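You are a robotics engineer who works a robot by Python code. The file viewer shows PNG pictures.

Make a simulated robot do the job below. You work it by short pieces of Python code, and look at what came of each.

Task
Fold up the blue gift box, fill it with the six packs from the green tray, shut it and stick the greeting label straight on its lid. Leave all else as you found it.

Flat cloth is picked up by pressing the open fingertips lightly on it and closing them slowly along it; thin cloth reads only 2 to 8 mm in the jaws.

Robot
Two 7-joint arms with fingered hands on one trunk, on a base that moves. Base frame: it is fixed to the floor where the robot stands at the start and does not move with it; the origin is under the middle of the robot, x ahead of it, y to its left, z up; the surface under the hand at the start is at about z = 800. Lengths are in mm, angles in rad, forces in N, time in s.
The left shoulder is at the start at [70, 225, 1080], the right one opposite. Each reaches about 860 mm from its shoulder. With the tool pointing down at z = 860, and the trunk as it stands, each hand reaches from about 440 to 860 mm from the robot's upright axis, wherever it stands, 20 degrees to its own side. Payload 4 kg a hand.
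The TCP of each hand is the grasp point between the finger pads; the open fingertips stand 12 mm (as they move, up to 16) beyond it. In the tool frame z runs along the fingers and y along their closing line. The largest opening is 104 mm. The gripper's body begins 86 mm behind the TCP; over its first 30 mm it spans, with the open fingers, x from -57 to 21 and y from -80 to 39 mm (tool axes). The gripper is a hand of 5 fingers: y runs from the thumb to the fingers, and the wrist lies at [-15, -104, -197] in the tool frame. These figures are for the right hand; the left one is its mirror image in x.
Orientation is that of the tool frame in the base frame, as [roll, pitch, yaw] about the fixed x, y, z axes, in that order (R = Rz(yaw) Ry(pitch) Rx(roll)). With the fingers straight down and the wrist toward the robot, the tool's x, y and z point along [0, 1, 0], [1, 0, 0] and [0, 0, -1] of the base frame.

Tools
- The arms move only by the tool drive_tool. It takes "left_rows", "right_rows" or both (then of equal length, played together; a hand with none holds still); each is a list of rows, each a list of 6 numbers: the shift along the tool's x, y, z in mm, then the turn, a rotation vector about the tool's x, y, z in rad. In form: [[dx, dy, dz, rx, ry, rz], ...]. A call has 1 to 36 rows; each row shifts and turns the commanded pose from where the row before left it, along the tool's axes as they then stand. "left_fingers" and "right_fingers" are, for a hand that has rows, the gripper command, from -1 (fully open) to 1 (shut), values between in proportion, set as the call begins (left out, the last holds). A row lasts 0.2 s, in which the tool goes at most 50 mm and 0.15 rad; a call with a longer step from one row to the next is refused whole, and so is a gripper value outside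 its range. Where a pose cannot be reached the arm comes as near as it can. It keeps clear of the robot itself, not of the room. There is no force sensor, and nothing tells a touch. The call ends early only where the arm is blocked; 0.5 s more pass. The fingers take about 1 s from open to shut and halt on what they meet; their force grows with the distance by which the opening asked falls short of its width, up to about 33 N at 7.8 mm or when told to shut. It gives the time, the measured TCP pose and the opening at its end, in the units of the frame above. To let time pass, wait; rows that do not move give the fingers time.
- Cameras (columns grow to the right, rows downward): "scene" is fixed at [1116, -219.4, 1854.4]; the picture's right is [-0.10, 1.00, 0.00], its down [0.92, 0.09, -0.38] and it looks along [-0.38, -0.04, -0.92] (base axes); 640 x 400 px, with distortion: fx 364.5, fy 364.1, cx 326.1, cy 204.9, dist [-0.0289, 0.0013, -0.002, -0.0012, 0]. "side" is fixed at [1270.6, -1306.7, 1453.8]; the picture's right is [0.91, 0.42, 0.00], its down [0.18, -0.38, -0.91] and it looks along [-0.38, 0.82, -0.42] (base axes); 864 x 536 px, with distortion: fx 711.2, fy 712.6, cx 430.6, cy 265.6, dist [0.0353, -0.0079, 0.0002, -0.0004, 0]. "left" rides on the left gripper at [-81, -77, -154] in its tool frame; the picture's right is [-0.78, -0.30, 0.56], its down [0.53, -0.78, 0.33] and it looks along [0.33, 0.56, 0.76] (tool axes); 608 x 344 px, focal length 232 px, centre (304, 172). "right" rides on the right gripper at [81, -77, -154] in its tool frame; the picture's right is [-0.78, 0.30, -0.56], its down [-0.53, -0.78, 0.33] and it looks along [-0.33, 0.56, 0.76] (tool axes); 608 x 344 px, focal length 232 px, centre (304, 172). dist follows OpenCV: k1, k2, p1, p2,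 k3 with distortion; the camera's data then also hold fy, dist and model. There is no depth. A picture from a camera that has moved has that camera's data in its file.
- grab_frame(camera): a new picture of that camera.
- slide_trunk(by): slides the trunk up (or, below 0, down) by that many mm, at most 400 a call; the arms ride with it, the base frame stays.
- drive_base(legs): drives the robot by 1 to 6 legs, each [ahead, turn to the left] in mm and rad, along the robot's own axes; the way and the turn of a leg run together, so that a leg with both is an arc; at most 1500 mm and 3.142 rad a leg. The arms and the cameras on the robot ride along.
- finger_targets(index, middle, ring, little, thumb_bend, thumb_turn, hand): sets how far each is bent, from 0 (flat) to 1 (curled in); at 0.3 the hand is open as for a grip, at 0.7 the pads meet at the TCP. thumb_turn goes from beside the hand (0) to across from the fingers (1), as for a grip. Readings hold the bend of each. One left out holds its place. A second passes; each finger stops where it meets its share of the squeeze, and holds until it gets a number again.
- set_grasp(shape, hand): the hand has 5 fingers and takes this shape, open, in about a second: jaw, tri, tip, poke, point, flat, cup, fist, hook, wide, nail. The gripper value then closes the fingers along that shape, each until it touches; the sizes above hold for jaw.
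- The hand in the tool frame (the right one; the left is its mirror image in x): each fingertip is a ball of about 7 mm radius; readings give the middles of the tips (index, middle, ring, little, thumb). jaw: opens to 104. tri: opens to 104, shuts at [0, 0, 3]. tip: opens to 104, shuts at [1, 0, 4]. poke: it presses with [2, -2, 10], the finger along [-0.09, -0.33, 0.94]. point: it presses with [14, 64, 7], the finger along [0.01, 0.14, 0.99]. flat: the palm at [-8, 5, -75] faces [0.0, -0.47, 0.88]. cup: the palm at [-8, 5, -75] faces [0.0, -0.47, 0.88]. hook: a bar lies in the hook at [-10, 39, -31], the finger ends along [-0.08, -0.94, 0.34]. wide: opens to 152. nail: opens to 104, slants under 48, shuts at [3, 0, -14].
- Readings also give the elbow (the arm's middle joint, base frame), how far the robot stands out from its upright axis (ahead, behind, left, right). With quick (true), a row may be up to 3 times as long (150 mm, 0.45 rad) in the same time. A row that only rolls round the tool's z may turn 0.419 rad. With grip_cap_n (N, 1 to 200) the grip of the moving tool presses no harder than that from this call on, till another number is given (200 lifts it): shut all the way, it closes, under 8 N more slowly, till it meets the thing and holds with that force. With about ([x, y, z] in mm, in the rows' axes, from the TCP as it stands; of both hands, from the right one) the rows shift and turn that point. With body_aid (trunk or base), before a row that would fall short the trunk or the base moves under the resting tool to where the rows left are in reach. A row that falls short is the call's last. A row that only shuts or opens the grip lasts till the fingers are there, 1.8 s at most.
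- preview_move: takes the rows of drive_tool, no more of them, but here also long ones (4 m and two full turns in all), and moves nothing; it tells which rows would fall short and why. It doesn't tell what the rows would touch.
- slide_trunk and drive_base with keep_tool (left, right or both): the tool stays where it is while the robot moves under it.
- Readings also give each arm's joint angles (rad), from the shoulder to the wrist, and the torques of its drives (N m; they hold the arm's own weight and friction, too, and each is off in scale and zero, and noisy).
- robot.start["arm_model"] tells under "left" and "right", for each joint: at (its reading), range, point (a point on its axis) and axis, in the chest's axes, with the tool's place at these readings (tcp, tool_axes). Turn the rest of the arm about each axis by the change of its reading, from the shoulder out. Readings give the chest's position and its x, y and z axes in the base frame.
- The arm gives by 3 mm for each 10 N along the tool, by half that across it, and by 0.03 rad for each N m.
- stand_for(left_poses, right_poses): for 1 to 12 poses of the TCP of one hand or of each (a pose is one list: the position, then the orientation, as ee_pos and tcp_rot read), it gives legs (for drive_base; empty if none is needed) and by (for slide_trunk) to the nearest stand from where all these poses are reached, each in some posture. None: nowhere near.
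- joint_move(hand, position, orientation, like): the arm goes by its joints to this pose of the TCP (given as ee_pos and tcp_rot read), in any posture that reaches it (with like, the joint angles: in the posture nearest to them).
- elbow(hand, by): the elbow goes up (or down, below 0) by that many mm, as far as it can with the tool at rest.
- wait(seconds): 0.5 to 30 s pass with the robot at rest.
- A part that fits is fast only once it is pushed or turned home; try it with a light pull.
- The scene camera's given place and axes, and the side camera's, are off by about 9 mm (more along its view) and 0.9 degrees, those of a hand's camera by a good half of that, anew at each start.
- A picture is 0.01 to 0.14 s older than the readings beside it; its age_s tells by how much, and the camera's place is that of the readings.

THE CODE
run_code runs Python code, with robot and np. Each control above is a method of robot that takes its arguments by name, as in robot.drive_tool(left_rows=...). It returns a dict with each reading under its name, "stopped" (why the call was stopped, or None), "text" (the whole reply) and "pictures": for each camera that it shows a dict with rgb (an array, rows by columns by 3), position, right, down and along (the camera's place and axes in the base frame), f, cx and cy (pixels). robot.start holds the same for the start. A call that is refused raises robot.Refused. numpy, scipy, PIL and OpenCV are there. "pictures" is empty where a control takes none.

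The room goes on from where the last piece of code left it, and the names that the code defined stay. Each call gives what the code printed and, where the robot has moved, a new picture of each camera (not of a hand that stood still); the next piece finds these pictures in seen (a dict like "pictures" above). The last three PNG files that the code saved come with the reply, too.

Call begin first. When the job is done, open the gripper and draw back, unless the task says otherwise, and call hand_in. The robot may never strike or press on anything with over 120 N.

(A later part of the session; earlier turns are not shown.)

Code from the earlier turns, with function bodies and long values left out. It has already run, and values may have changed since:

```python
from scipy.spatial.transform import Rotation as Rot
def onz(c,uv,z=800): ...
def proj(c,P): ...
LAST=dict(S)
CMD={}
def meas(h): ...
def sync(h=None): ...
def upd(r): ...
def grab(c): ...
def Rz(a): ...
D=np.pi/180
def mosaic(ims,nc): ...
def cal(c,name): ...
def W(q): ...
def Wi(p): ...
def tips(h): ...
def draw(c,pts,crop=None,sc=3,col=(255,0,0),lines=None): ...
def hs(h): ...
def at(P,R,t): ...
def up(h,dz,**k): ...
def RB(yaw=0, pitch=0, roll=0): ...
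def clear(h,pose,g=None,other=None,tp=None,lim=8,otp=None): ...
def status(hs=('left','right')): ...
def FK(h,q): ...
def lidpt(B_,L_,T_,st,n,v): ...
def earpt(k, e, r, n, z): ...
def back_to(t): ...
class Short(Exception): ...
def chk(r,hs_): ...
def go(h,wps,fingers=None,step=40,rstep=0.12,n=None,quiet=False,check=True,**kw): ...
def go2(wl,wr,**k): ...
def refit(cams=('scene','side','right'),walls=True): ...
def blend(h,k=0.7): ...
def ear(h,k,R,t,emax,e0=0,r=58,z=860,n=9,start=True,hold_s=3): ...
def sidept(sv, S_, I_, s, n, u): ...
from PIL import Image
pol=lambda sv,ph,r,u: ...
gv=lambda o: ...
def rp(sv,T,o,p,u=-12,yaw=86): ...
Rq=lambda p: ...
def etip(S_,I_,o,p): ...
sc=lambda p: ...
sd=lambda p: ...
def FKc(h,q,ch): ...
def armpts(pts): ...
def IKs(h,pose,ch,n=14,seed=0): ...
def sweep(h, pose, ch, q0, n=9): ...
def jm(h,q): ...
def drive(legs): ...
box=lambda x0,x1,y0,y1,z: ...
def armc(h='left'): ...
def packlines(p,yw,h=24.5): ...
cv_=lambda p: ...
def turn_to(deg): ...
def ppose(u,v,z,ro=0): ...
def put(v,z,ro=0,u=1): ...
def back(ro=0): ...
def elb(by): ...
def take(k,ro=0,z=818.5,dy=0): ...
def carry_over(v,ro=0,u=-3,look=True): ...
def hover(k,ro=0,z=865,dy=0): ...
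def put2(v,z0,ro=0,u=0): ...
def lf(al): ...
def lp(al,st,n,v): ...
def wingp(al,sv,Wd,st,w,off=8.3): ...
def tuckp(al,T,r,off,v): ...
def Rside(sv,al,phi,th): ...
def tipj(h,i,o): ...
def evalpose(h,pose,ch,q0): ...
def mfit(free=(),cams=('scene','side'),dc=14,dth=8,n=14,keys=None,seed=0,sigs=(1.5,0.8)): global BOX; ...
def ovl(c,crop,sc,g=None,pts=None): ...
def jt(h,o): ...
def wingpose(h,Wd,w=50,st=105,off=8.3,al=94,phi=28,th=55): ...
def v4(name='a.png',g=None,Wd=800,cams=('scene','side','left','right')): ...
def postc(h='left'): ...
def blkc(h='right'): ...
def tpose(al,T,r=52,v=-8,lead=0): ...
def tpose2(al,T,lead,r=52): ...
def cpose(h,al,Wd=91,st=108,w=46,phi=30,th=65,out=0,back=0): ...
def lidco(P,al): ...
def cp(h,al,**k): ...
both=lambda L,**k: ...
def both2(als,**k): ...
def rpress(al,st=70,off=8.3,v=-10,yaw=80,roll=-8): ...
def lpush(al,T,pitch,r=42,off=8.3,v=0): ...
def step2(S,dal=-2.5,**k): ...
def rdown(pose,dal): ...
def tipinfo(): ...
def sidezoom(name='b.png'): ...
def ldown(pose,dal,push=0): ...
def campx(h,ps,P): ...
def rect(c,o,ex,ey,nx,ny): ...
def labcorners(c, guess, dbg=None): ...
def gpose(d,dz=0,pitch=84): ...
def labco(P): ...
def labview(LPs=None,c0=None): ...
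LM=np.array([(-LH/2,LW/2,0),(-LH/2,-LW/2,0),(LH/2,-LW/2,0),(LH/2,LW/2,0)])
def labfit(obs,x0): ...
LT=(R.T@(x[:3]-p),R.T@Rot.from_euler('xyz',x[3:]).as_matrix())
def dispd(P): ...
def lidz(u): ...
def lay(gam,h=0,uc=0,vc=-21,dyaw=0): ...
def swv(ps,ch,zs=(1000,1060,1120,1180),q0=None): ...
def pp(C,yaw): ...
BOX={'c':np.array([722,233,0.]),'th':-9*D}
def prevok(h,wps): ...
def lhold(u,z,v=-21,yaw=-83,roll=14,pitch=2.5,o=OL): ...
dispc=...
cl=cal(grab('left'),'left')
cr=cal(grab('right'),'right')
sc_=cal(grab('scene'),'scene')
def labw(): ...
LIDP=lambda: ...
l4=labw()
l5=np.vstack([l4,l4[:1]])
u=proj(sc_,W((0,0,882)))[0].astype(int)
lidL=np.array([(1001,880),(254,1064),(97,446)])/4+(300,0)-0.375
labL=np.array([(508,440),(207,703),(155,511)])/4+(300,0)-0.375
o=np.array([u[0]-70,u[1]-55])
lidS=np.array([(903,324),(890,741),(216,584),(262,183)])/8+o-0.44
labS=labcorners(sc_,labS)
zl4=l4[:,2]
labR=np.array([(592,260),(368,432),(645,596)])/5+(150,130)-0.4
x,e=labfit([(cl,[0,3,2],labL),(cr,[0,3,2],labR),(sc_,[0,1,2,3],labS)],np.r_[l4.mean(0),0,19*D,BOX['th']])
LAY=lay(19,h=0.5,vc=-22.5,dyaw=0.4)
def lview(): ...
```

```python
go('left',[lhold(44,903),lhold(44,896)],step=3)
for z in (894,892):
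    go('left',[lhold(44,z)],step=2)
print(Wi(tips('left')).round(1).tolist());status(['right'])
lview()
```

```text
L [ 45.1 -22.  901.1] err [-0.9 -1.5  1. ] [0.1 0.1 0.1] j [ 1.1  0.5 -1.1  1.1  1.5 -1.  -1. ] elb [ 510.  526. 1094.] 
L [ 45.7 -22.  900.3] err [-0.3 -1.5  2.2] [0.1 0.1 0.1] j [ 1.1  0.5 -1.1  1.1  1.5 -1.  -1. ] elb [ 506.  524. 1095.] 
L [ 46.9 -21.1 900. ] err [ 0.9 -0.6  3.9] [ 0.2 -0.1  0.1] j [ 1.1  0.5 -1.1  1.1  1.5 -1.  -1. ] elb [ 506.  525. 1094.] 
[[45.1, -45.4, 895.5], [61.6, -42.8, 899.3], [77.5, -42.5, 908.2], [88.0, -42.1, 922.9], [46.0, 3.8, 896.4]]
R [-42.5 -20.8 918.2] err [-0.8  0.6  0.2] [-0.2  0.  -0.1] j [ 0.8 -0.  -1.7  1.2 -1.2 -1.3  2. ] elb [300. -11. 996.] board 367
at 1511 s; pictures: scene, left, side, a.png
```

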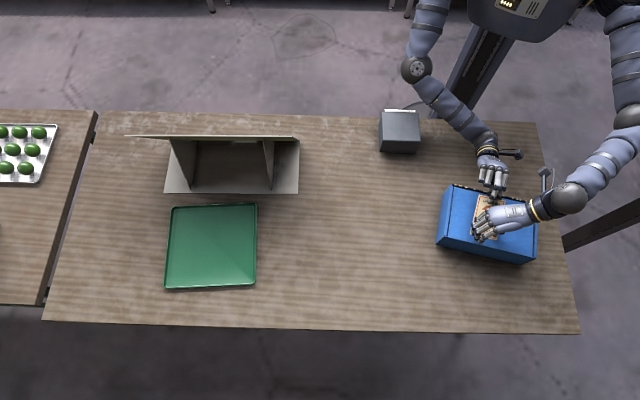

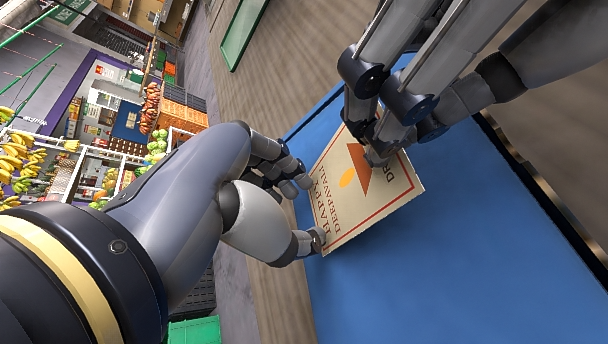

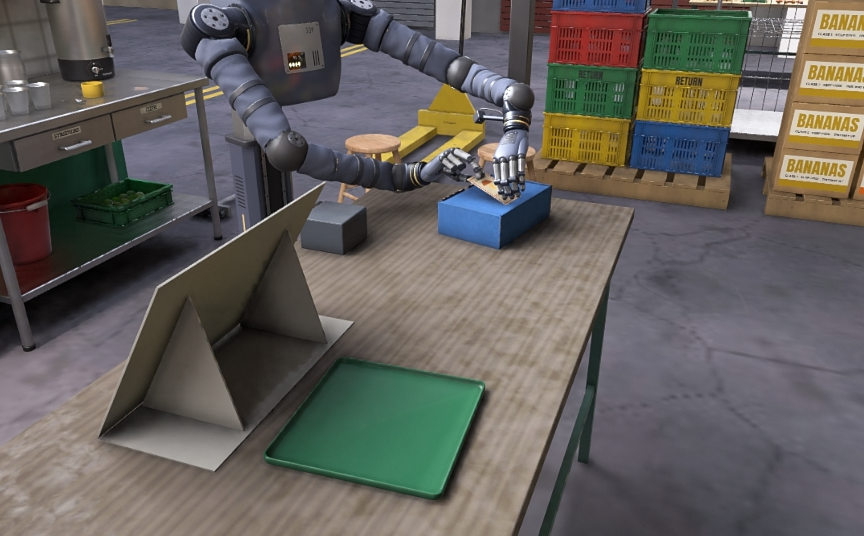

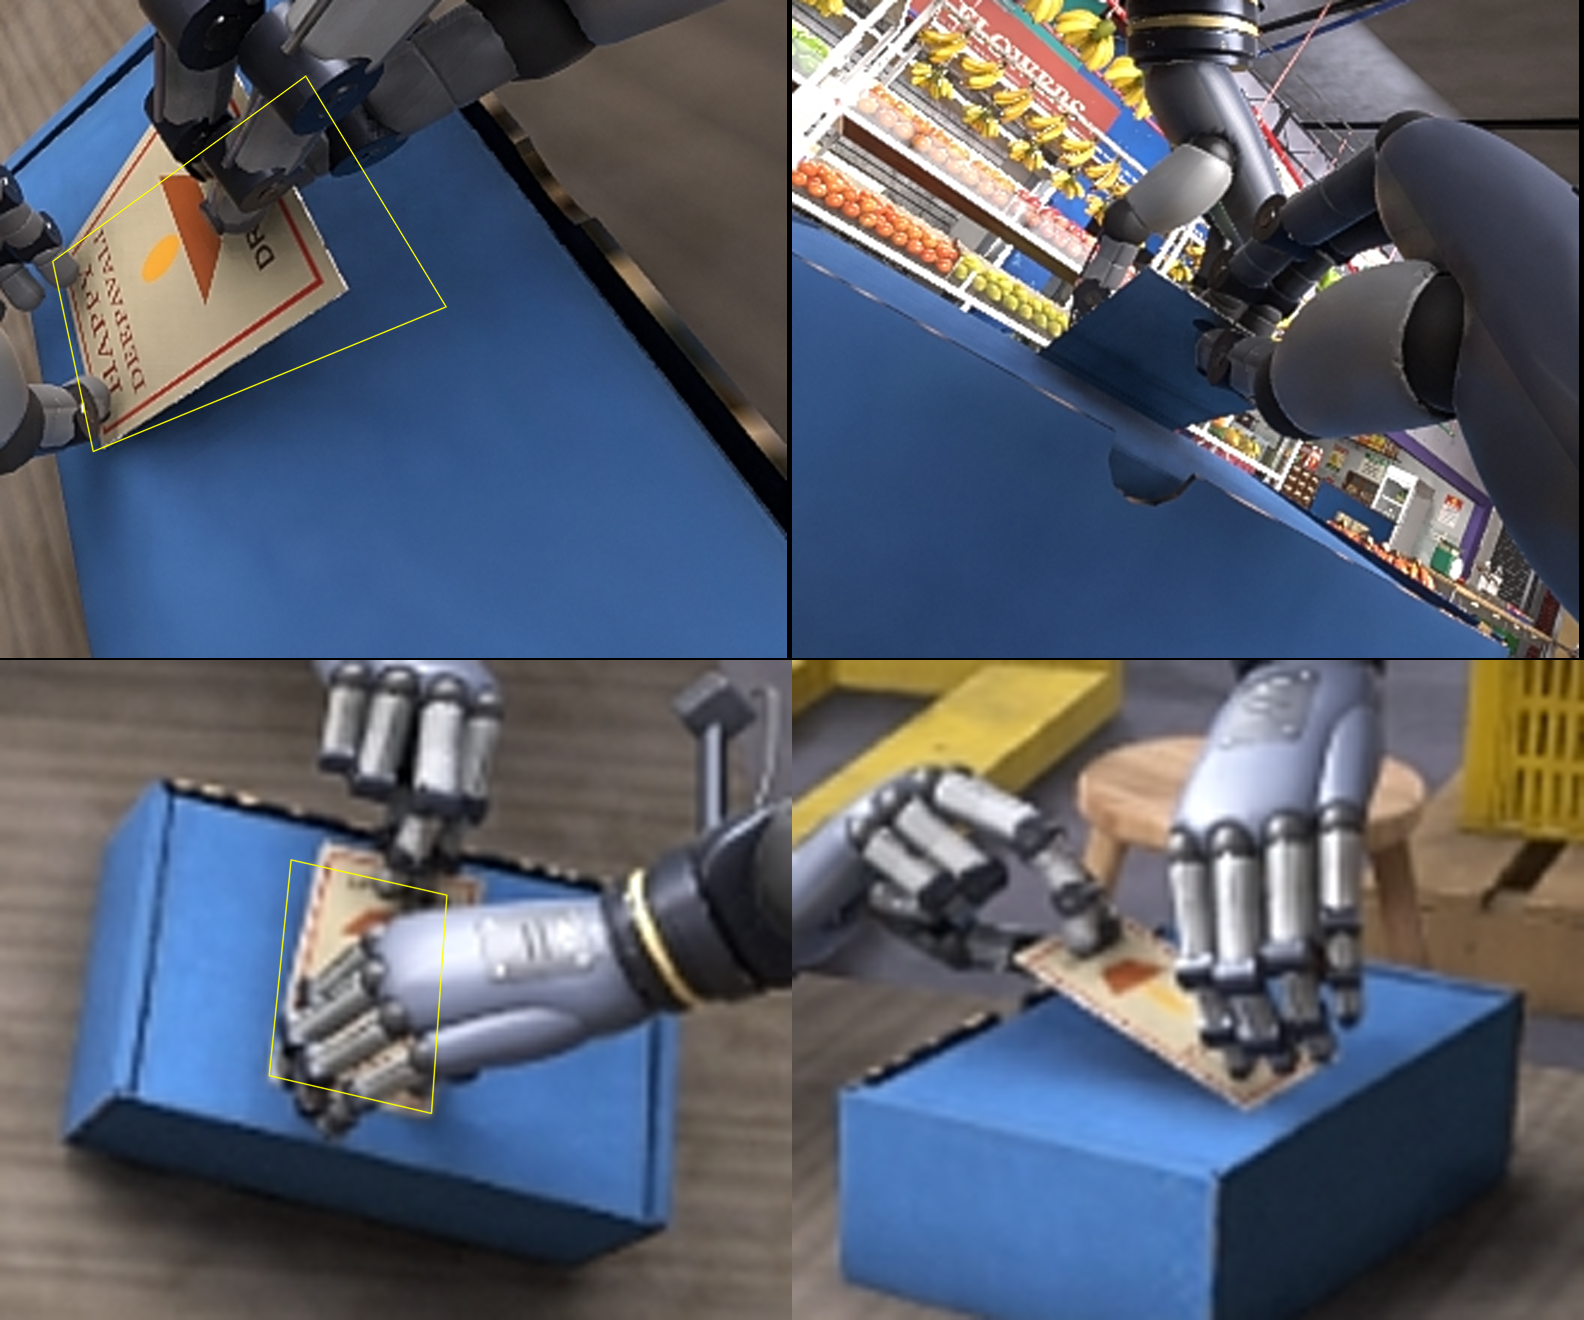

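```python
p,R=CMD['right'];e=Rz(BOX['th'])
go2([lhold(44,891.3)],[(p,R)],rf=gv(11),quiet=True)
upd(robot.wait(seconds=0.6));hs('right')
go2([lhold(44,890.8),lhold(44,890),lhold(44,888.5),lhold(44,888)],[(p+e@np.array([-d,0,z]),R) for d,z in ((7,0),(14,0.5),(22,1.5),(34,4))],step=3)
print(Wi(tips('left')).round(1).tolist(),dispc())
lview()
```

```text
right tri 12.0 [0.66, 0.66, 0.95, 0.96, 0.66, 1.0] [[8.8, 11.9, 3.5], [-8.3, 12.1, 4.2], [-24.8, -7.6, -56.6], [-36.3, -8.4, -61.7], [-0.1, -13.3, 2.8]]
L [ 45.1 -21.1 893.5] err [-1.  -0.6  1.4] [0.1 0.  0. ] j [ 1.1  0.5 -1.1  1.1  1.5 -1.  -1. ] elb [ 506.  528. 1089.] 
R [-76.2 -20.6 923.1] err [-0.5  0.7  1.1] [-0.2  0.  -0.1] j [ 0.8  0.  -1.7  1.3 -1.2 -1.4  1.9] elb [286. -24. 986.] board 362
[[43.3, -45.4, 889.1], [59.8, -42.8, 892.8], [75.7, -42.5, 901.7], [86.2, -42.1, 916.4], [42.7, 3.2, 889.5]] 37
at 1516 s; pictures: scene, right, left, side, a.png
```

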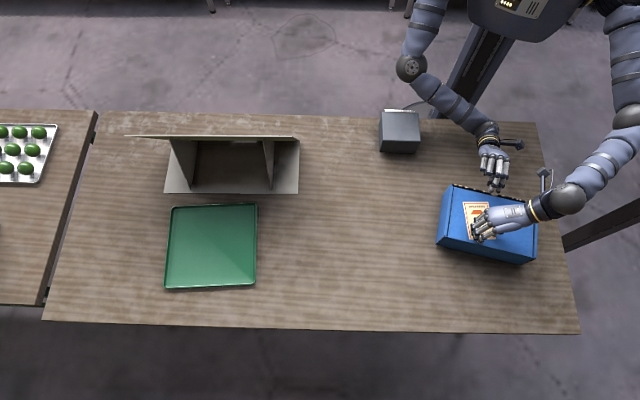

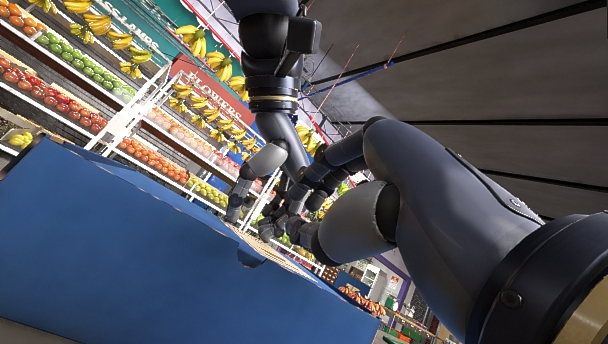

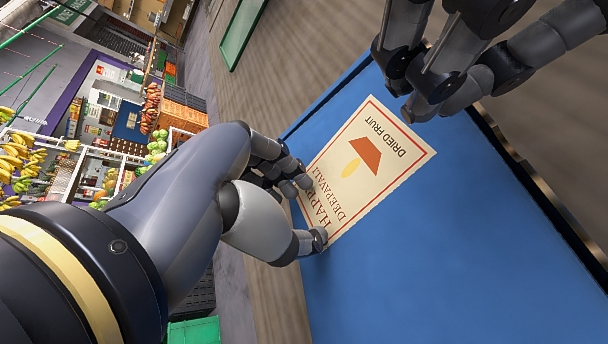

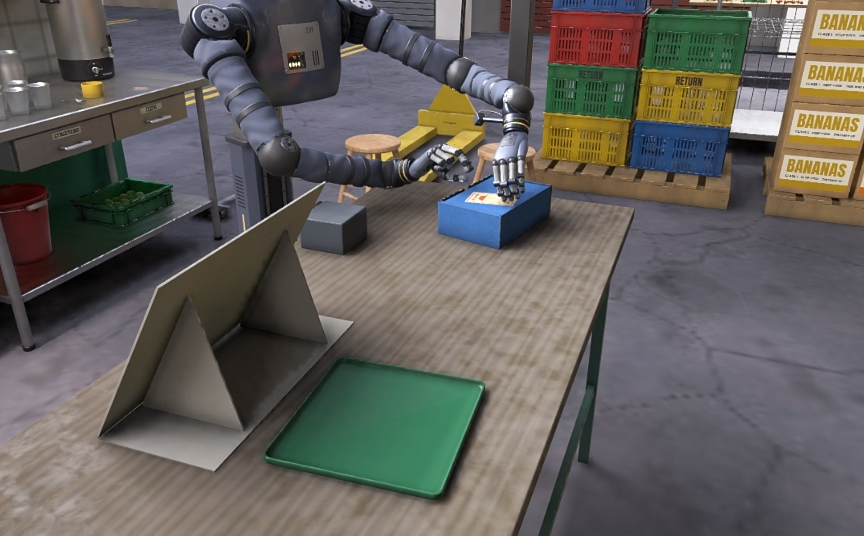

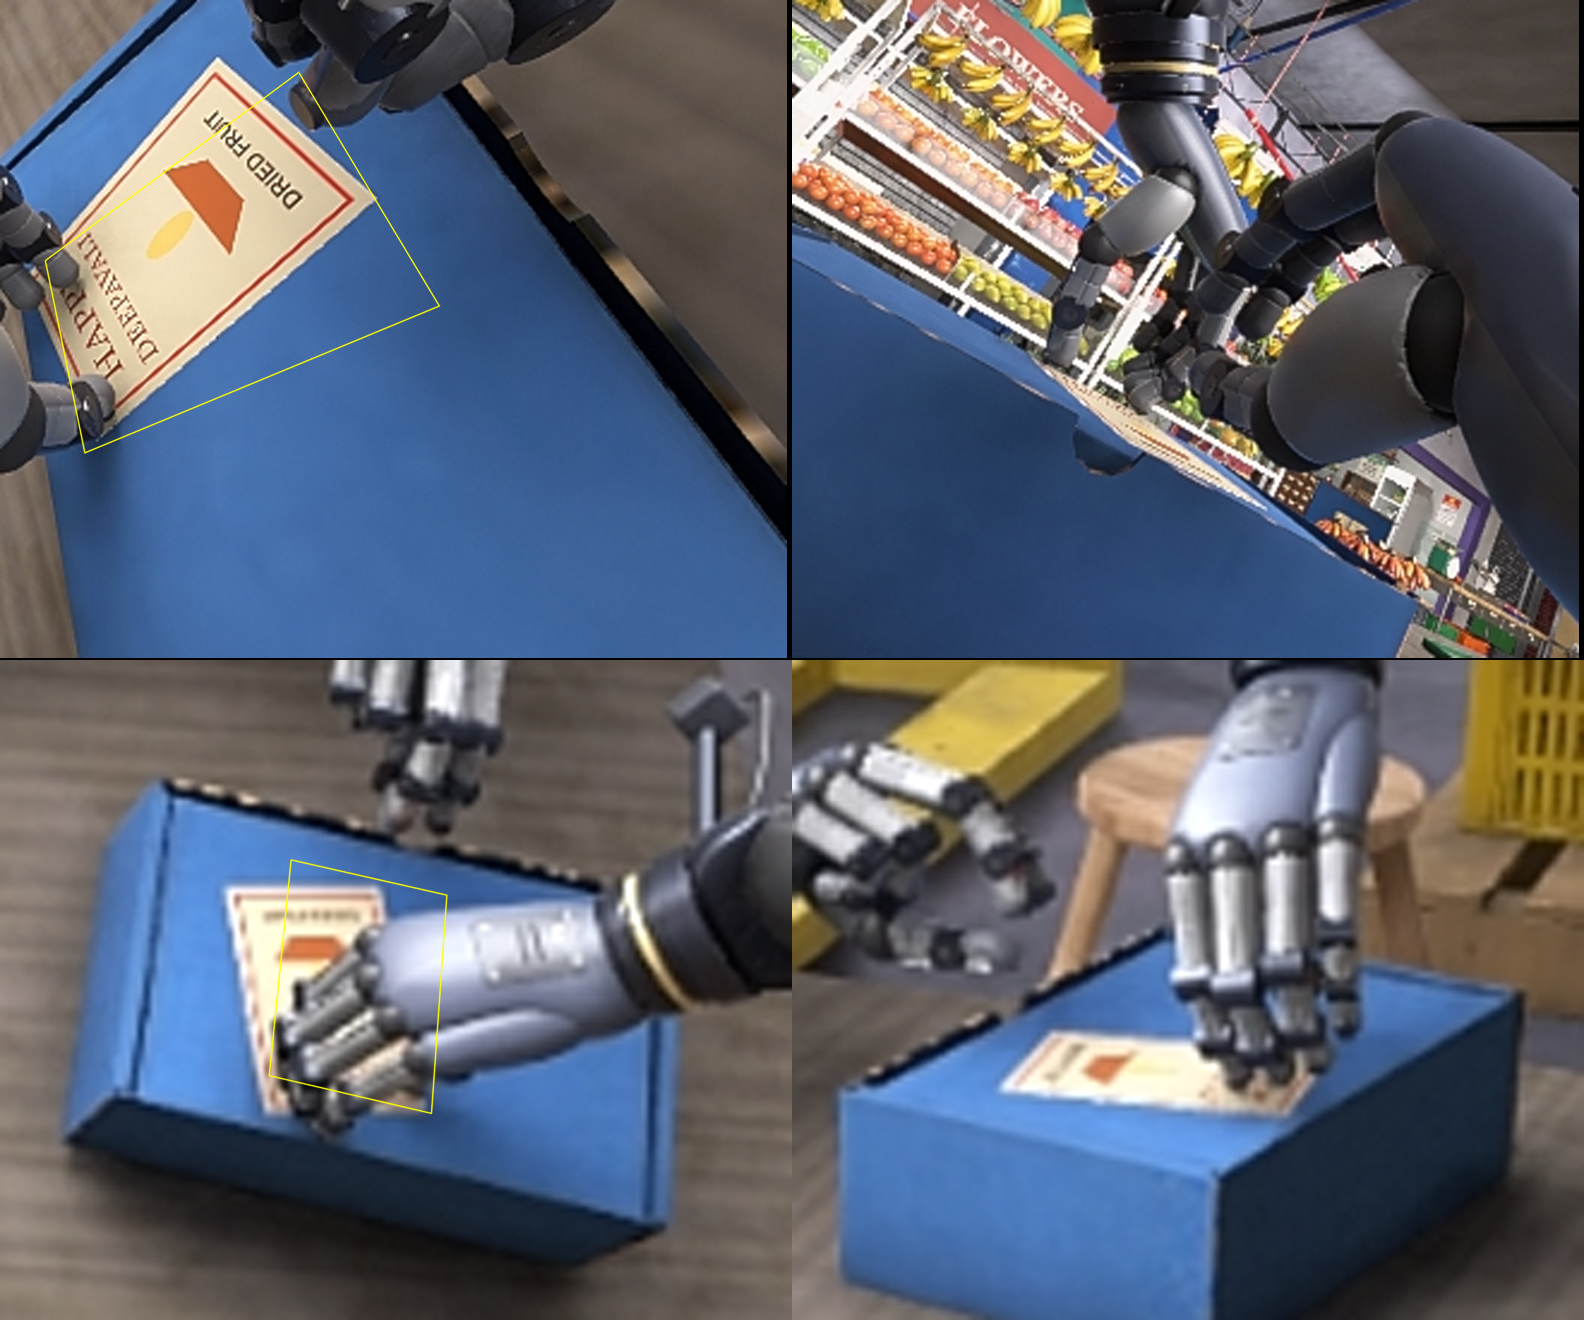

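```python
def labplane(c,guess3):
    uv=labcorners(c,guess3);return np.array([Wi(onz(c,[q],lidz(Wi(g)[0])+0.8)[0]) for q,g in zip(uv,guess3)])
def nearcorn():
    cl=cal(grab('left'),'left');return cl
c0=nearcorn()
gl=np.array([(377,198),(218,57)])/2.4+(280,70)-0.3
A0=Wi(onz(c0,gl,882.5));print(A0.round(1),np.degrees(np.arctan2(-(A0[0]-A0[1])[0],(A0[0]-A0[1])[1])))
p,R=CMD['left'];e=Rz(BOX['th'])
go('left',[(p+e@np.array([-4,0,0.2]),R)],step=1.5)
print(Wi(tips('left')).round(1).tolist())
c1=nearcorn()
Q=W(A0)
Image.fromarray(np.hstack([draw(c0,Q,(290,80,470,270),4.5),draw(c1,Q,(290,80,470,270),4.5)])).save('a.png')
```

```text
[[-57.6 -12.3 882.5]
 [-39.  -84.1 882.5]] 14.573284661827657
L [ 43.3 -21.6 893.8] err [ 1.3 -1.   1.5] [-0.1 -0.2  0. ] j [ 1.1  0.5 -1.1  1.1  1.5 -1.  -1. ] elb [ 504.  529. 1090.] 
[[41.5, -45.9, 889.5], [58.0, -43.3, 893.2], [73.9, -43.0, 902.2], [84.3, -42.5, 916.9], [43.3, 2.9, 890.2]]
at 1517 s; pictures: scene, side, a.png
```

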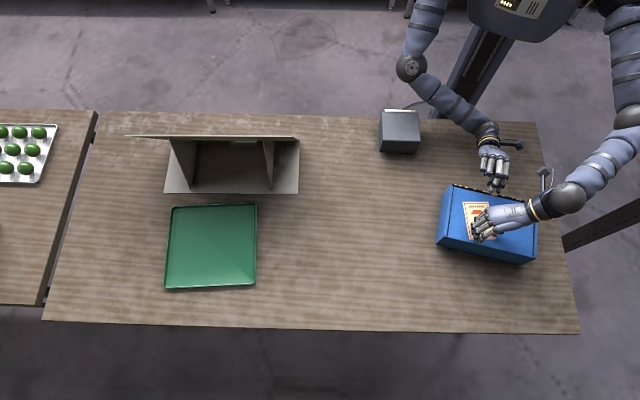

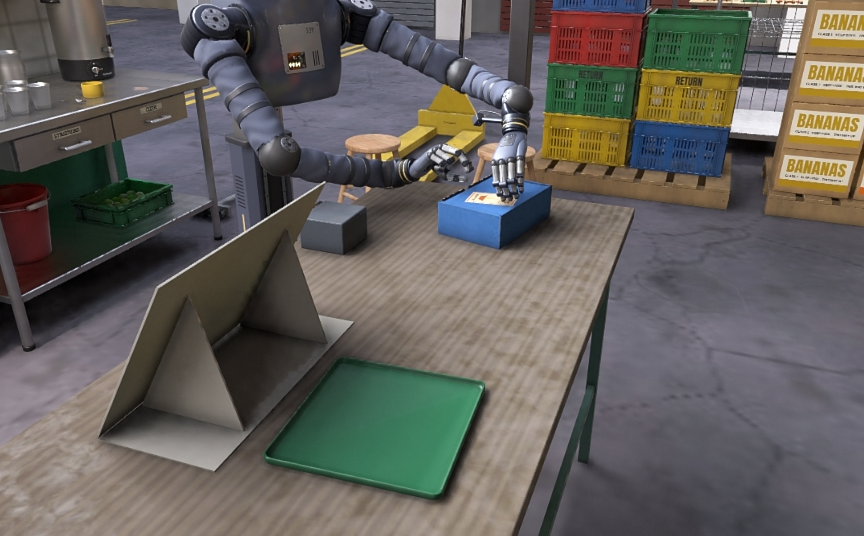

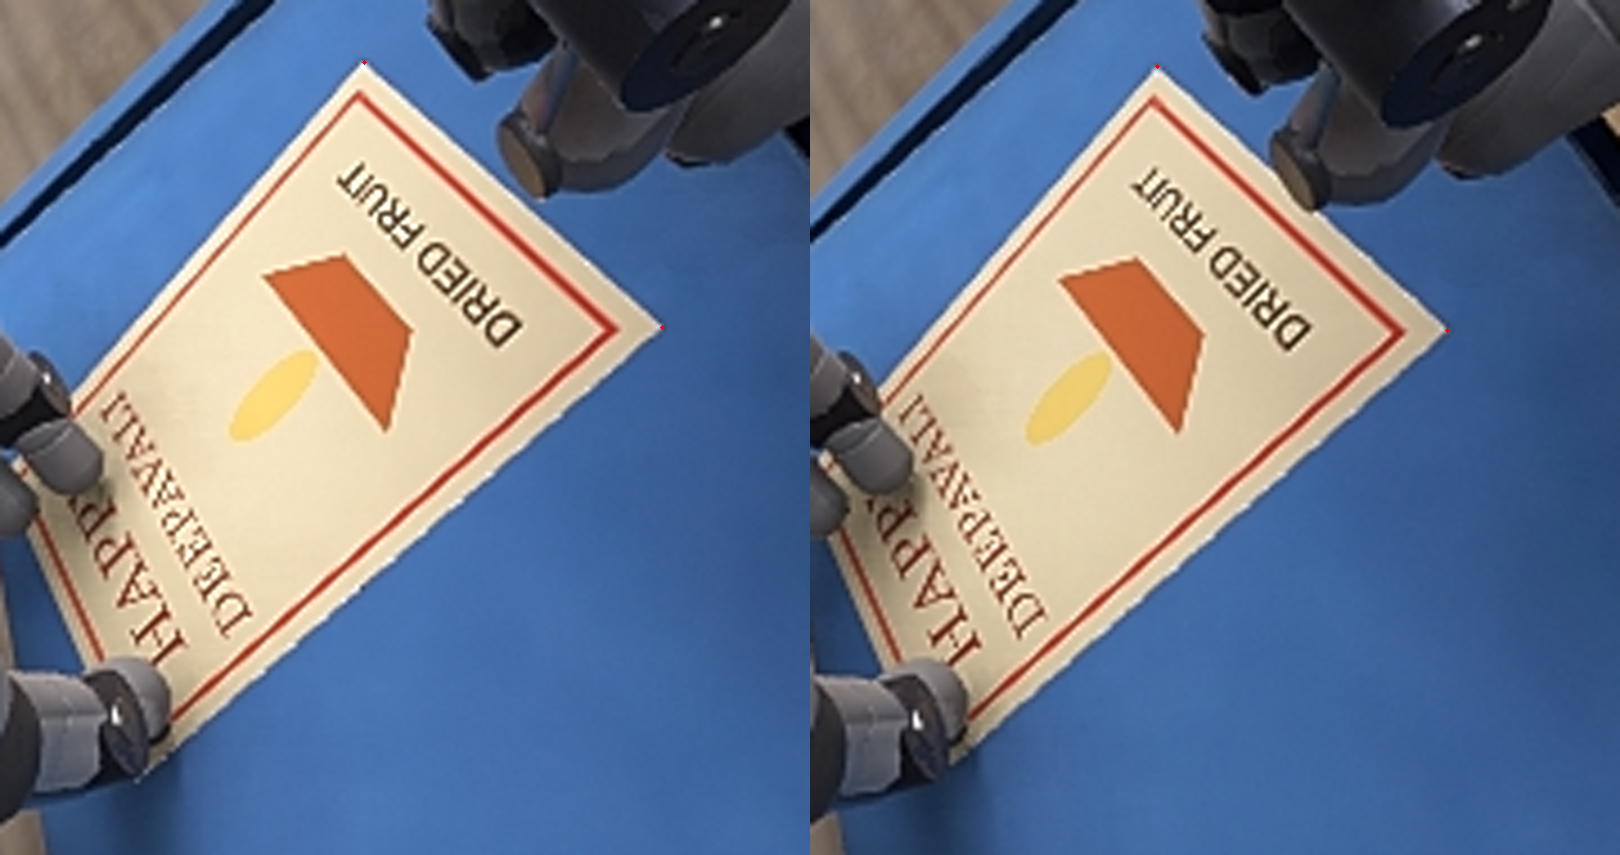

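```python
p,R=CMD['left']
go('left',[(p+e@np.array([-6,0,0.0]),R)],step=1.5)
print(Wi(tips('left')).round(1).tolist())
c2=nearcorn()
Bx=W(np.array([(-79,v,lidz(-79)) for v in (-60,-30,0,30)]))
Image.fromarray(np.hstack([draw(c0,np.vstack([Q,Bx]),(280,70,540,280),3.3),draw(c2,np.vstack([Q,Bx]),(280,70,540,280),3.3)])).save('a.png')
```

```text
L [ 37.9 -21.1 894.3] err [ 1.8 -0.6  2. ] [-0.1 -0.2 -0.1] j [ 1.   0.5 -1.1  1.2  1.5 -1.  -1. ] elb [ 503.  532. 1088.] 
[[36.1, -45.5, 890.0], [52.5, -42.9, 893.7], [68.4, -42.6, 902.7], [78.9, -42.2, 917.4], [35.4, 4.8, 890.2]]
at 1518 s; pictures: scene, left, side, a.png
```

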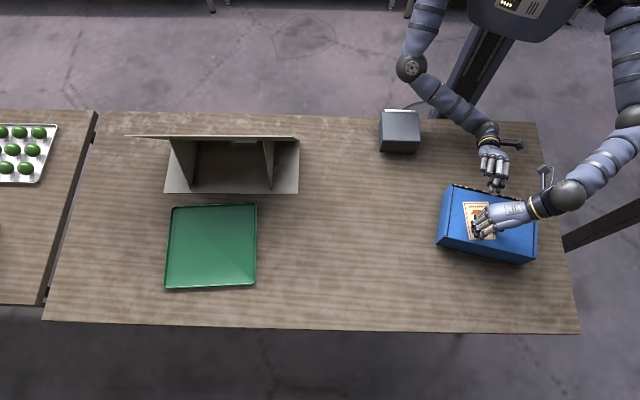

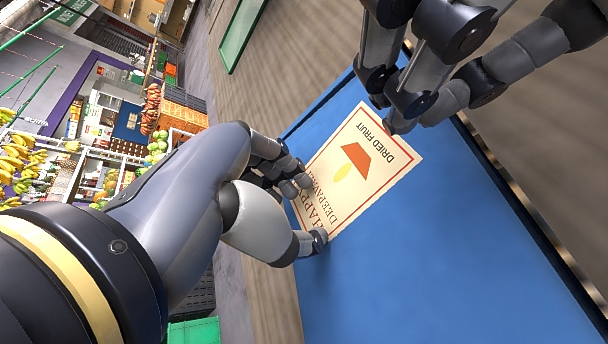

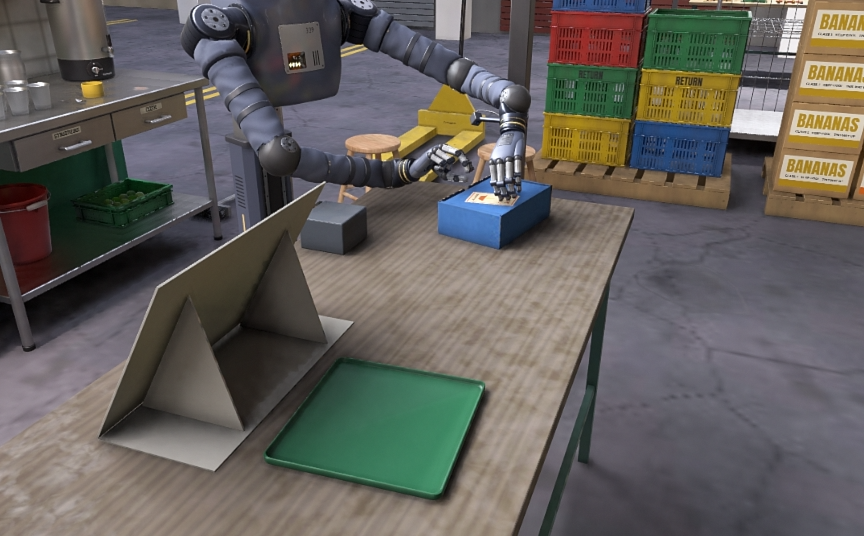

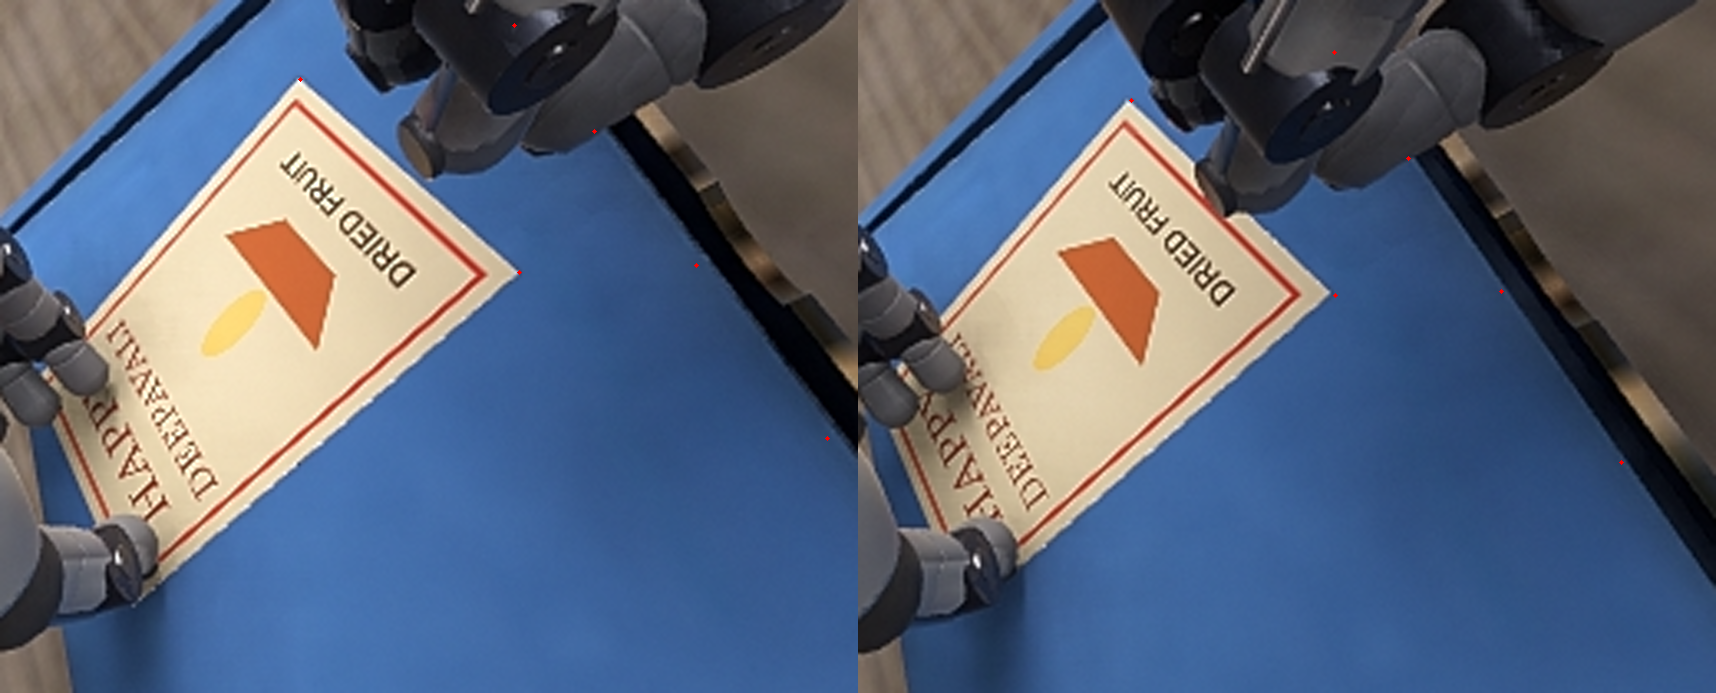

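```python
up('left',12,step=4)
wr=[(W((-110,-25,960)),RB(0,62)),(W((-120,-170,1020)),RB(25,35)),(W((-40,-210,1010)),RB(45,18))]
if prevok('right',wr): go('right',wr,step=20,rstep=0.08)
print(dispc())
go('left',[lhold(40,960,v=45,yaw=-80,roll=12)],step=20)
cl=cal(grab('left'),'left');cr=cal(grab('right'),'right');sc_=cal(grab('scene'),'scene')
Image.fromarray(draw(cl,None,(290,40,560,290),4.5)).save('a.png')
Image.fromarray(draw(cr,None,(30,60,330,290),4)).save('b.png')
```

```text
L [ 37.  -19.7 904.9] err [1.  0.9 0.6] [-0.1 -0.1 -0.1] j [ 1.1  0.6 -1.1  1.2  1.5 -1.  -1. ] elb [ 505.  538. 1095.] 
every row is in reach
right fingertips at the last pose, as now bent (base frame): [[654.0, 44.0, 1010.0], [665.0, 29.0, 1010.0], [645.0, -6.0, 1061.0], [649.0, -16.0, 1066.0], [639.0, 21.0, 1003.0]]
R [ -39.1 -210.8 1010.1] err [ 0.9 -0.8  0.1] [ 0.3 -0.5  0.1] j [ 2.   0.4 -2.5  1.6  0.9  0.2  1.1] elb [ 294. -176. 1350.] board 241
238
L [ 43.2  44.8 965.2] err [ 1.1 -0.8  1.2] [-0.2  0.   0. ] j [ 1.1  0.7 -1.   1.2  1.6 -1.1 -0.9] elb [ 502.  576. 1124.]
at 1525 s; pictures: scene, right, left, side, a.png, b.png
```

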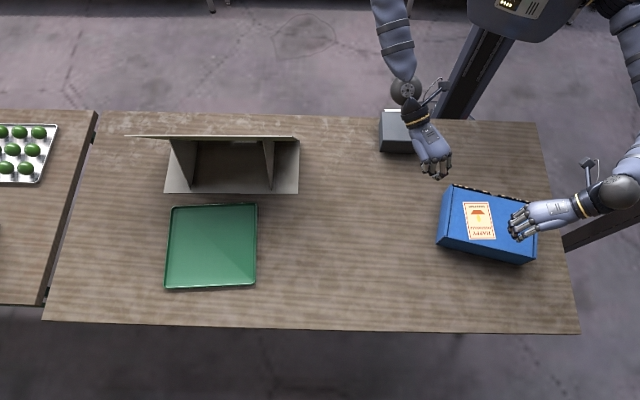

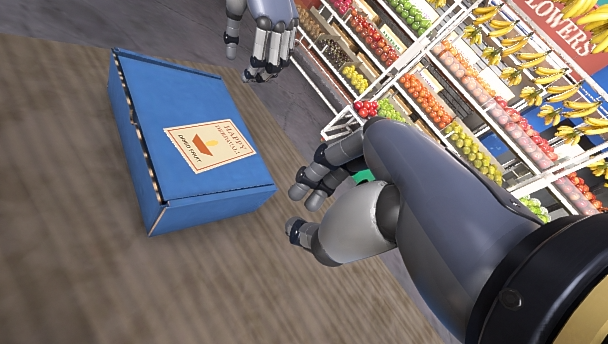

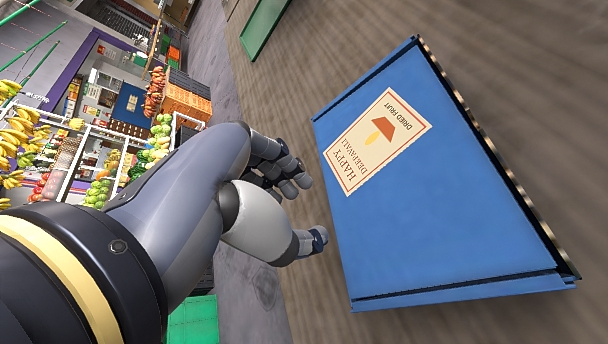

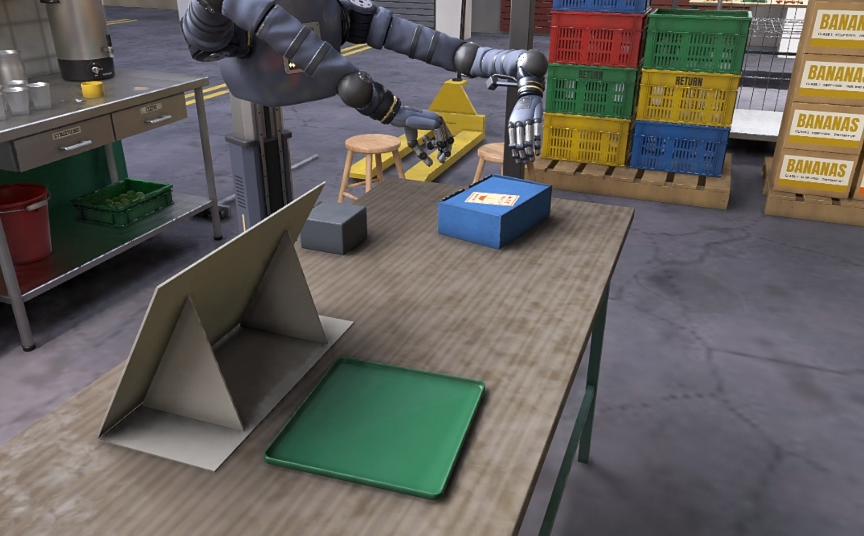

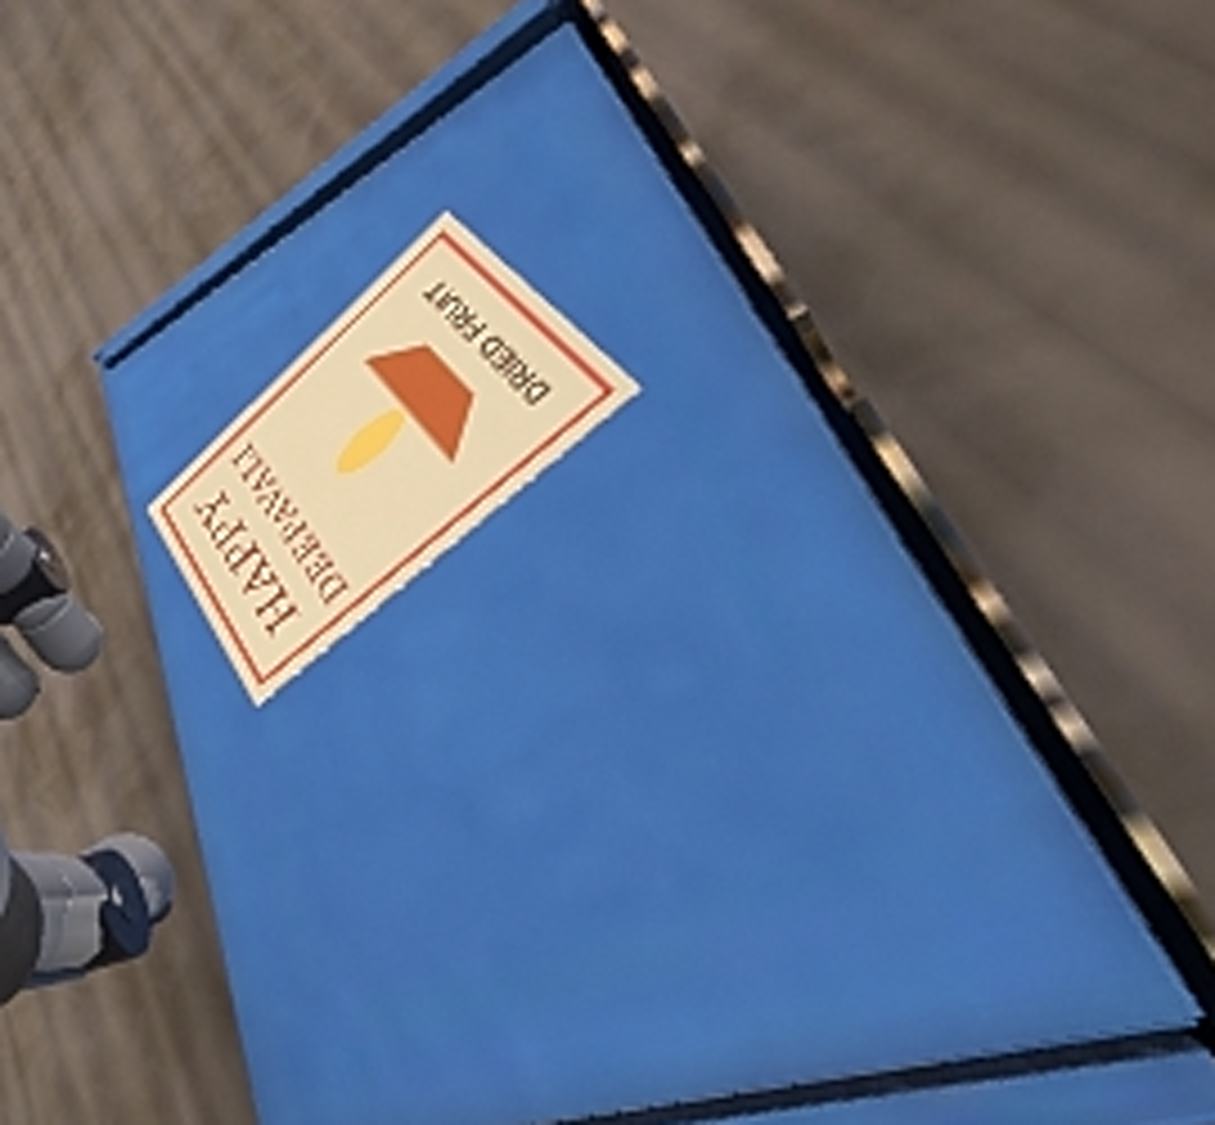

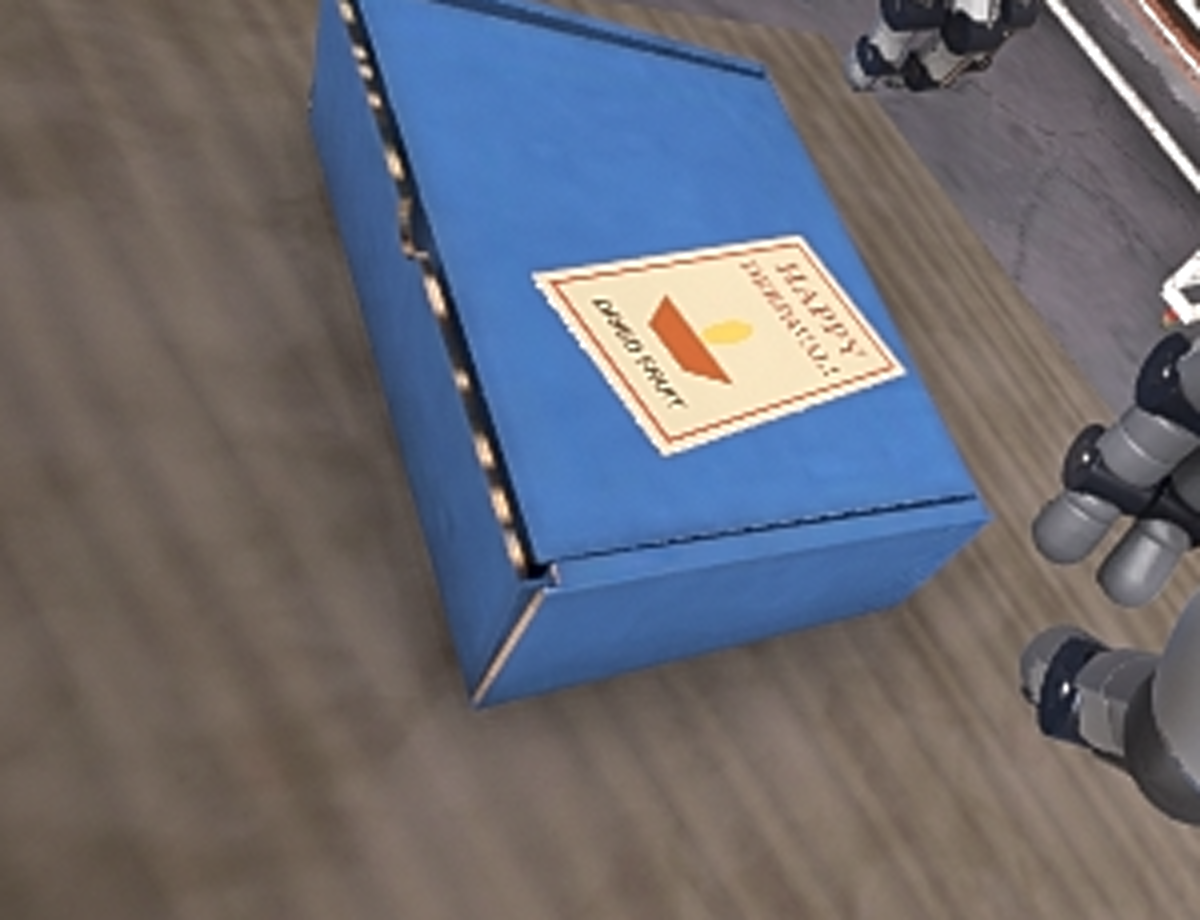

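```python
def labpose(c,guess):
    G=W(np.c_[guess,lidz(guess[:,0])+0.8]);uv=labcorners(c,G)
    Pp=np.array([Wi(onz(c,[q],g[2])[0]) for q,g in zip(uv,G)])[:,:2]
    d1=Pp[2]+Pp[3]-Pp[0]-Pp[1];d2=Pp[0]+Pp[3]-Pp[1]-Pp[2]
    return Pp,Pp.mean(0),np.degrees(np.arctan2(d1[1],d1[0])),np.degrees(np.arctan2(-d2[0],d2[1]))
gL=np.array([(641,388),(446,211),(147,512),(258,707)])/4.5+(290,40)-0.39
GL=Wi(onz(cl,gL,882.5))[:,:2]
for nm,c in (('left',cl),('right',cr),('scene',sc_)):
    r=labpose(c,GL);print(nm,r[0].round(1).tolist(),r[1].round(1),round(r[2],1),round(r[3],1))
def lidx(u,v,z,yaw=-80,pitch=-14,roll=14): return at(W((u,v,z)),RB(yaw,pitch,roll),np.array([-6,24,4.]))
ps=lidx(-22,-98,888);print(Wi(ps[0]+np.array(LAST['left_fingertips'])@ps[1].T).round(1).tolist(),clear('left',ps,other=CMD['right'],lim=3))
wl=[lidx(-15,-60,940),lidx(-22,-98,900)]
if prevok('left',wl+[ps,lidx(-22,-60,886)]):
    go('left',wl,step=15)
    for z in (892,889.5,888,886.5):
        go('left',[lidx(-22,-98,z)],step=2);print('   ',Wi(tips('left'))[0].round(1))
```

```text
left [[-56.7, -12.1], [-37.5, -84.9], [72.1, -57.6], [52.4, 16.3]] [  7.6 -34.6] 14.3 14.9
right [[-58.3, -15.0], [-38.3, -89.6], [73.6, -59.4], [54.1, 14.0]] [  7.8 -37.5] 14.8 14.9
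scene [[-54.1, -14.4], [-35.1, -89.3], [76.9, -59.3], [56.0, 15.3]] [ 10.9 -36.9] 15.0 14.9
[[-21.9, -97.7, 888.0], [-5.4, -95.3, 891.7], [10.9, -96.5, 899.8], [22.1, -99.7, 913.7], [-24.9, -50.5, 902.5]] {'L:i3': 0, 'hands palm-i3': 62}
every row is in reach
left fingertips at the last pose, as now bent (base frame): [[692.0, 174.0, 887.0], [708.0, 173.0, 891.0], [724.0, 170.0, 898.0], [735.0, 165.0, 912.0], [697.0, 221.0, 901.0]]
L [-21.3 -76.7 910.9] err [-0.3 -1.2 -0.1] [ 0.3 -0.   0. ] j [ 1.2  0.4 -1.3  1.4  1.2 -1.2 -0.5] elb [ 521.  492. 1118.] 
L [-20.6 -75.4 903.3] err [0.4 0.1 0.3] [ 0.3 -0.   0. ] j [ 1.2  0.4 -1.3  1.4  1.2 -1.2 -0.5] elb [ 519.  491. 1112.] 
    [-21.5 -97.5 892.2]
L [-20.4 -76.  901.7] err [ 0.6 -0.5  1.2] [ 0.2 -0.   0. ] j [ 1.2  0.4 -1.3  1.4  1.2 -1.2 -0.5] elb [ 518.  489. 1112.] 
    [-21.3 -98.2 890.7]
L [-21.7 -76.3 898.5] err [-0.7 -0.8 -0.5] [ 0.2 -0.   0. ] j [ 1.2  0.4 -1.3  1.4  1.1 -1.2 -0.5] elb [ 518.  491. 1110.] 
    [-22.6 -98.5 887.5]
L [-20.7 -75.3 898.1] err [0.4 0.2 0.6] [ 0.2 -0.   0. ] j [ 1.2  0.4 -1.3  1.3  1.1 -1.2 -0.5] elb [ 518.  491. 1110.] 
    [-21.6 -97.4 887.1]
at 1530 s; pictures: scene, left, side
```

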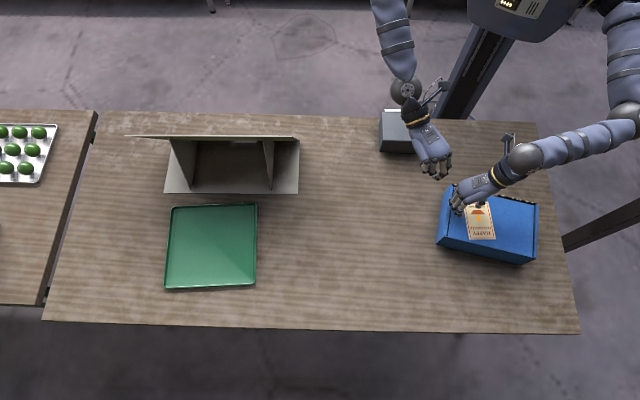

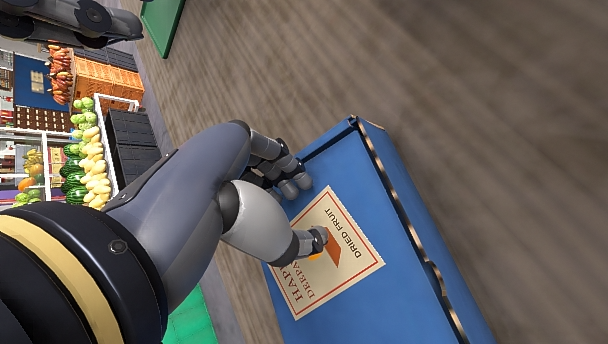

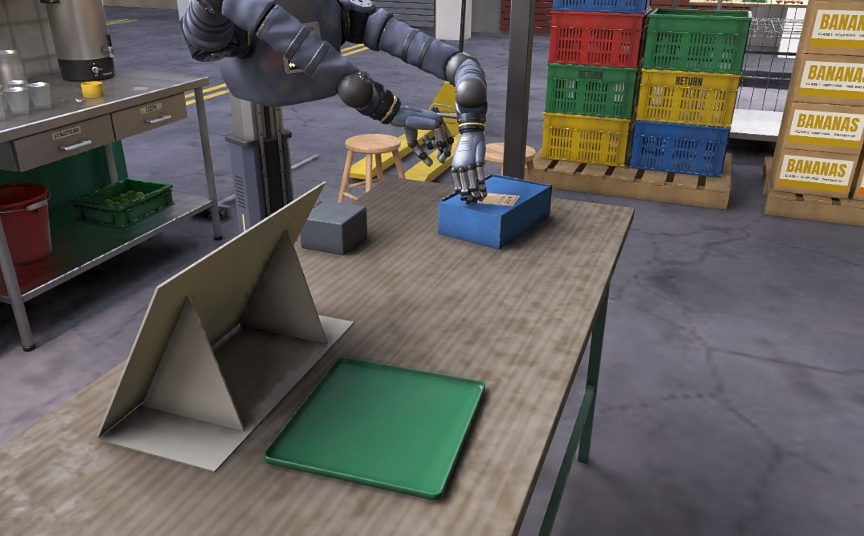

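```python
for z in (885,884):
    go('left',[lidx(-22,-98,z)],step=2);print('   ',Wi(tips('left'))[0].round(1))
def rzoom(extra=None):
    c=cal(grab('right'),'right');G=W(np.c_[GR0,lidz(GR0[:,0])+0.8]);return c,draw(c,np.vstack([G,LIDP()]),(130,70,300,220),5)
GR0=labpose(cr,GL)[0]
c,i0=rzoom()
for v in (-92,-86,-81):
    go('left',[lidx(-22,v,884)],step=2);print('   ',Wi(tips('left'))[0].round(1))
c,i1=rzoom()
Image.fromarray(np.hstack([i0,i1])).save('a.png')
Image.fromarray(draw(cal(grab('left'),'left'),None,(250,130,420,320),5)).save('b.png')
```

```text
L [-20.5 -75.6 897.6] err [ 0.5 -0.1  1.6] [ 0.2 -0.   0. ] j [ 1.2  0.4 -1.3  1.3  1.1 -1.1 -0.5] elb [ 516.  489. 1110.] 
    [-21.4 -97.8 886.6]
L [-20.8 -77.7 897.6] err [ 0.3 -2.2  2.6] [-0.1 -0.1  0. ] j [ 1.2  0.4 -1.3  1.3  1.1 -1.1 -0.5] elb [ 516.  489. 1110.] 
    [-21.7 -99.9 886.6]
L [-20.9 -72.5 898.8] err [ 0.2 -3.   3.8] [-0.3  0.   0.1] j [ 1.2  0.4 -1.3  1.4  1.2 -1.1 -0.5] elb [ 519.  492. 1112.] 
    [-21.  -96.5 887.1]
L [-21.2 -67.7 898.2] err [-0.2 -4.2  3.2] [-0.2  0.   0.1] j [ 1.2  0.5 -1.3  1.4  1.2 -1.1 -0.5] elb [ 518.  500. 1111.] 
    [-22.6 -90.3 887. ]
L [-20.9 -62.3 897.9] err [ 0.2 -3.8  2.9] [-0.3  0.1 -0. ] j [ 1.2  0.5 -1.3  1.4  1.2 -1.1 -0.5] elb [ 514.  505. 1110.] 
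    [-21.8 -86.9 887. ]
at 1534 s; pictures: scene, left, side, a.png, b.png
```

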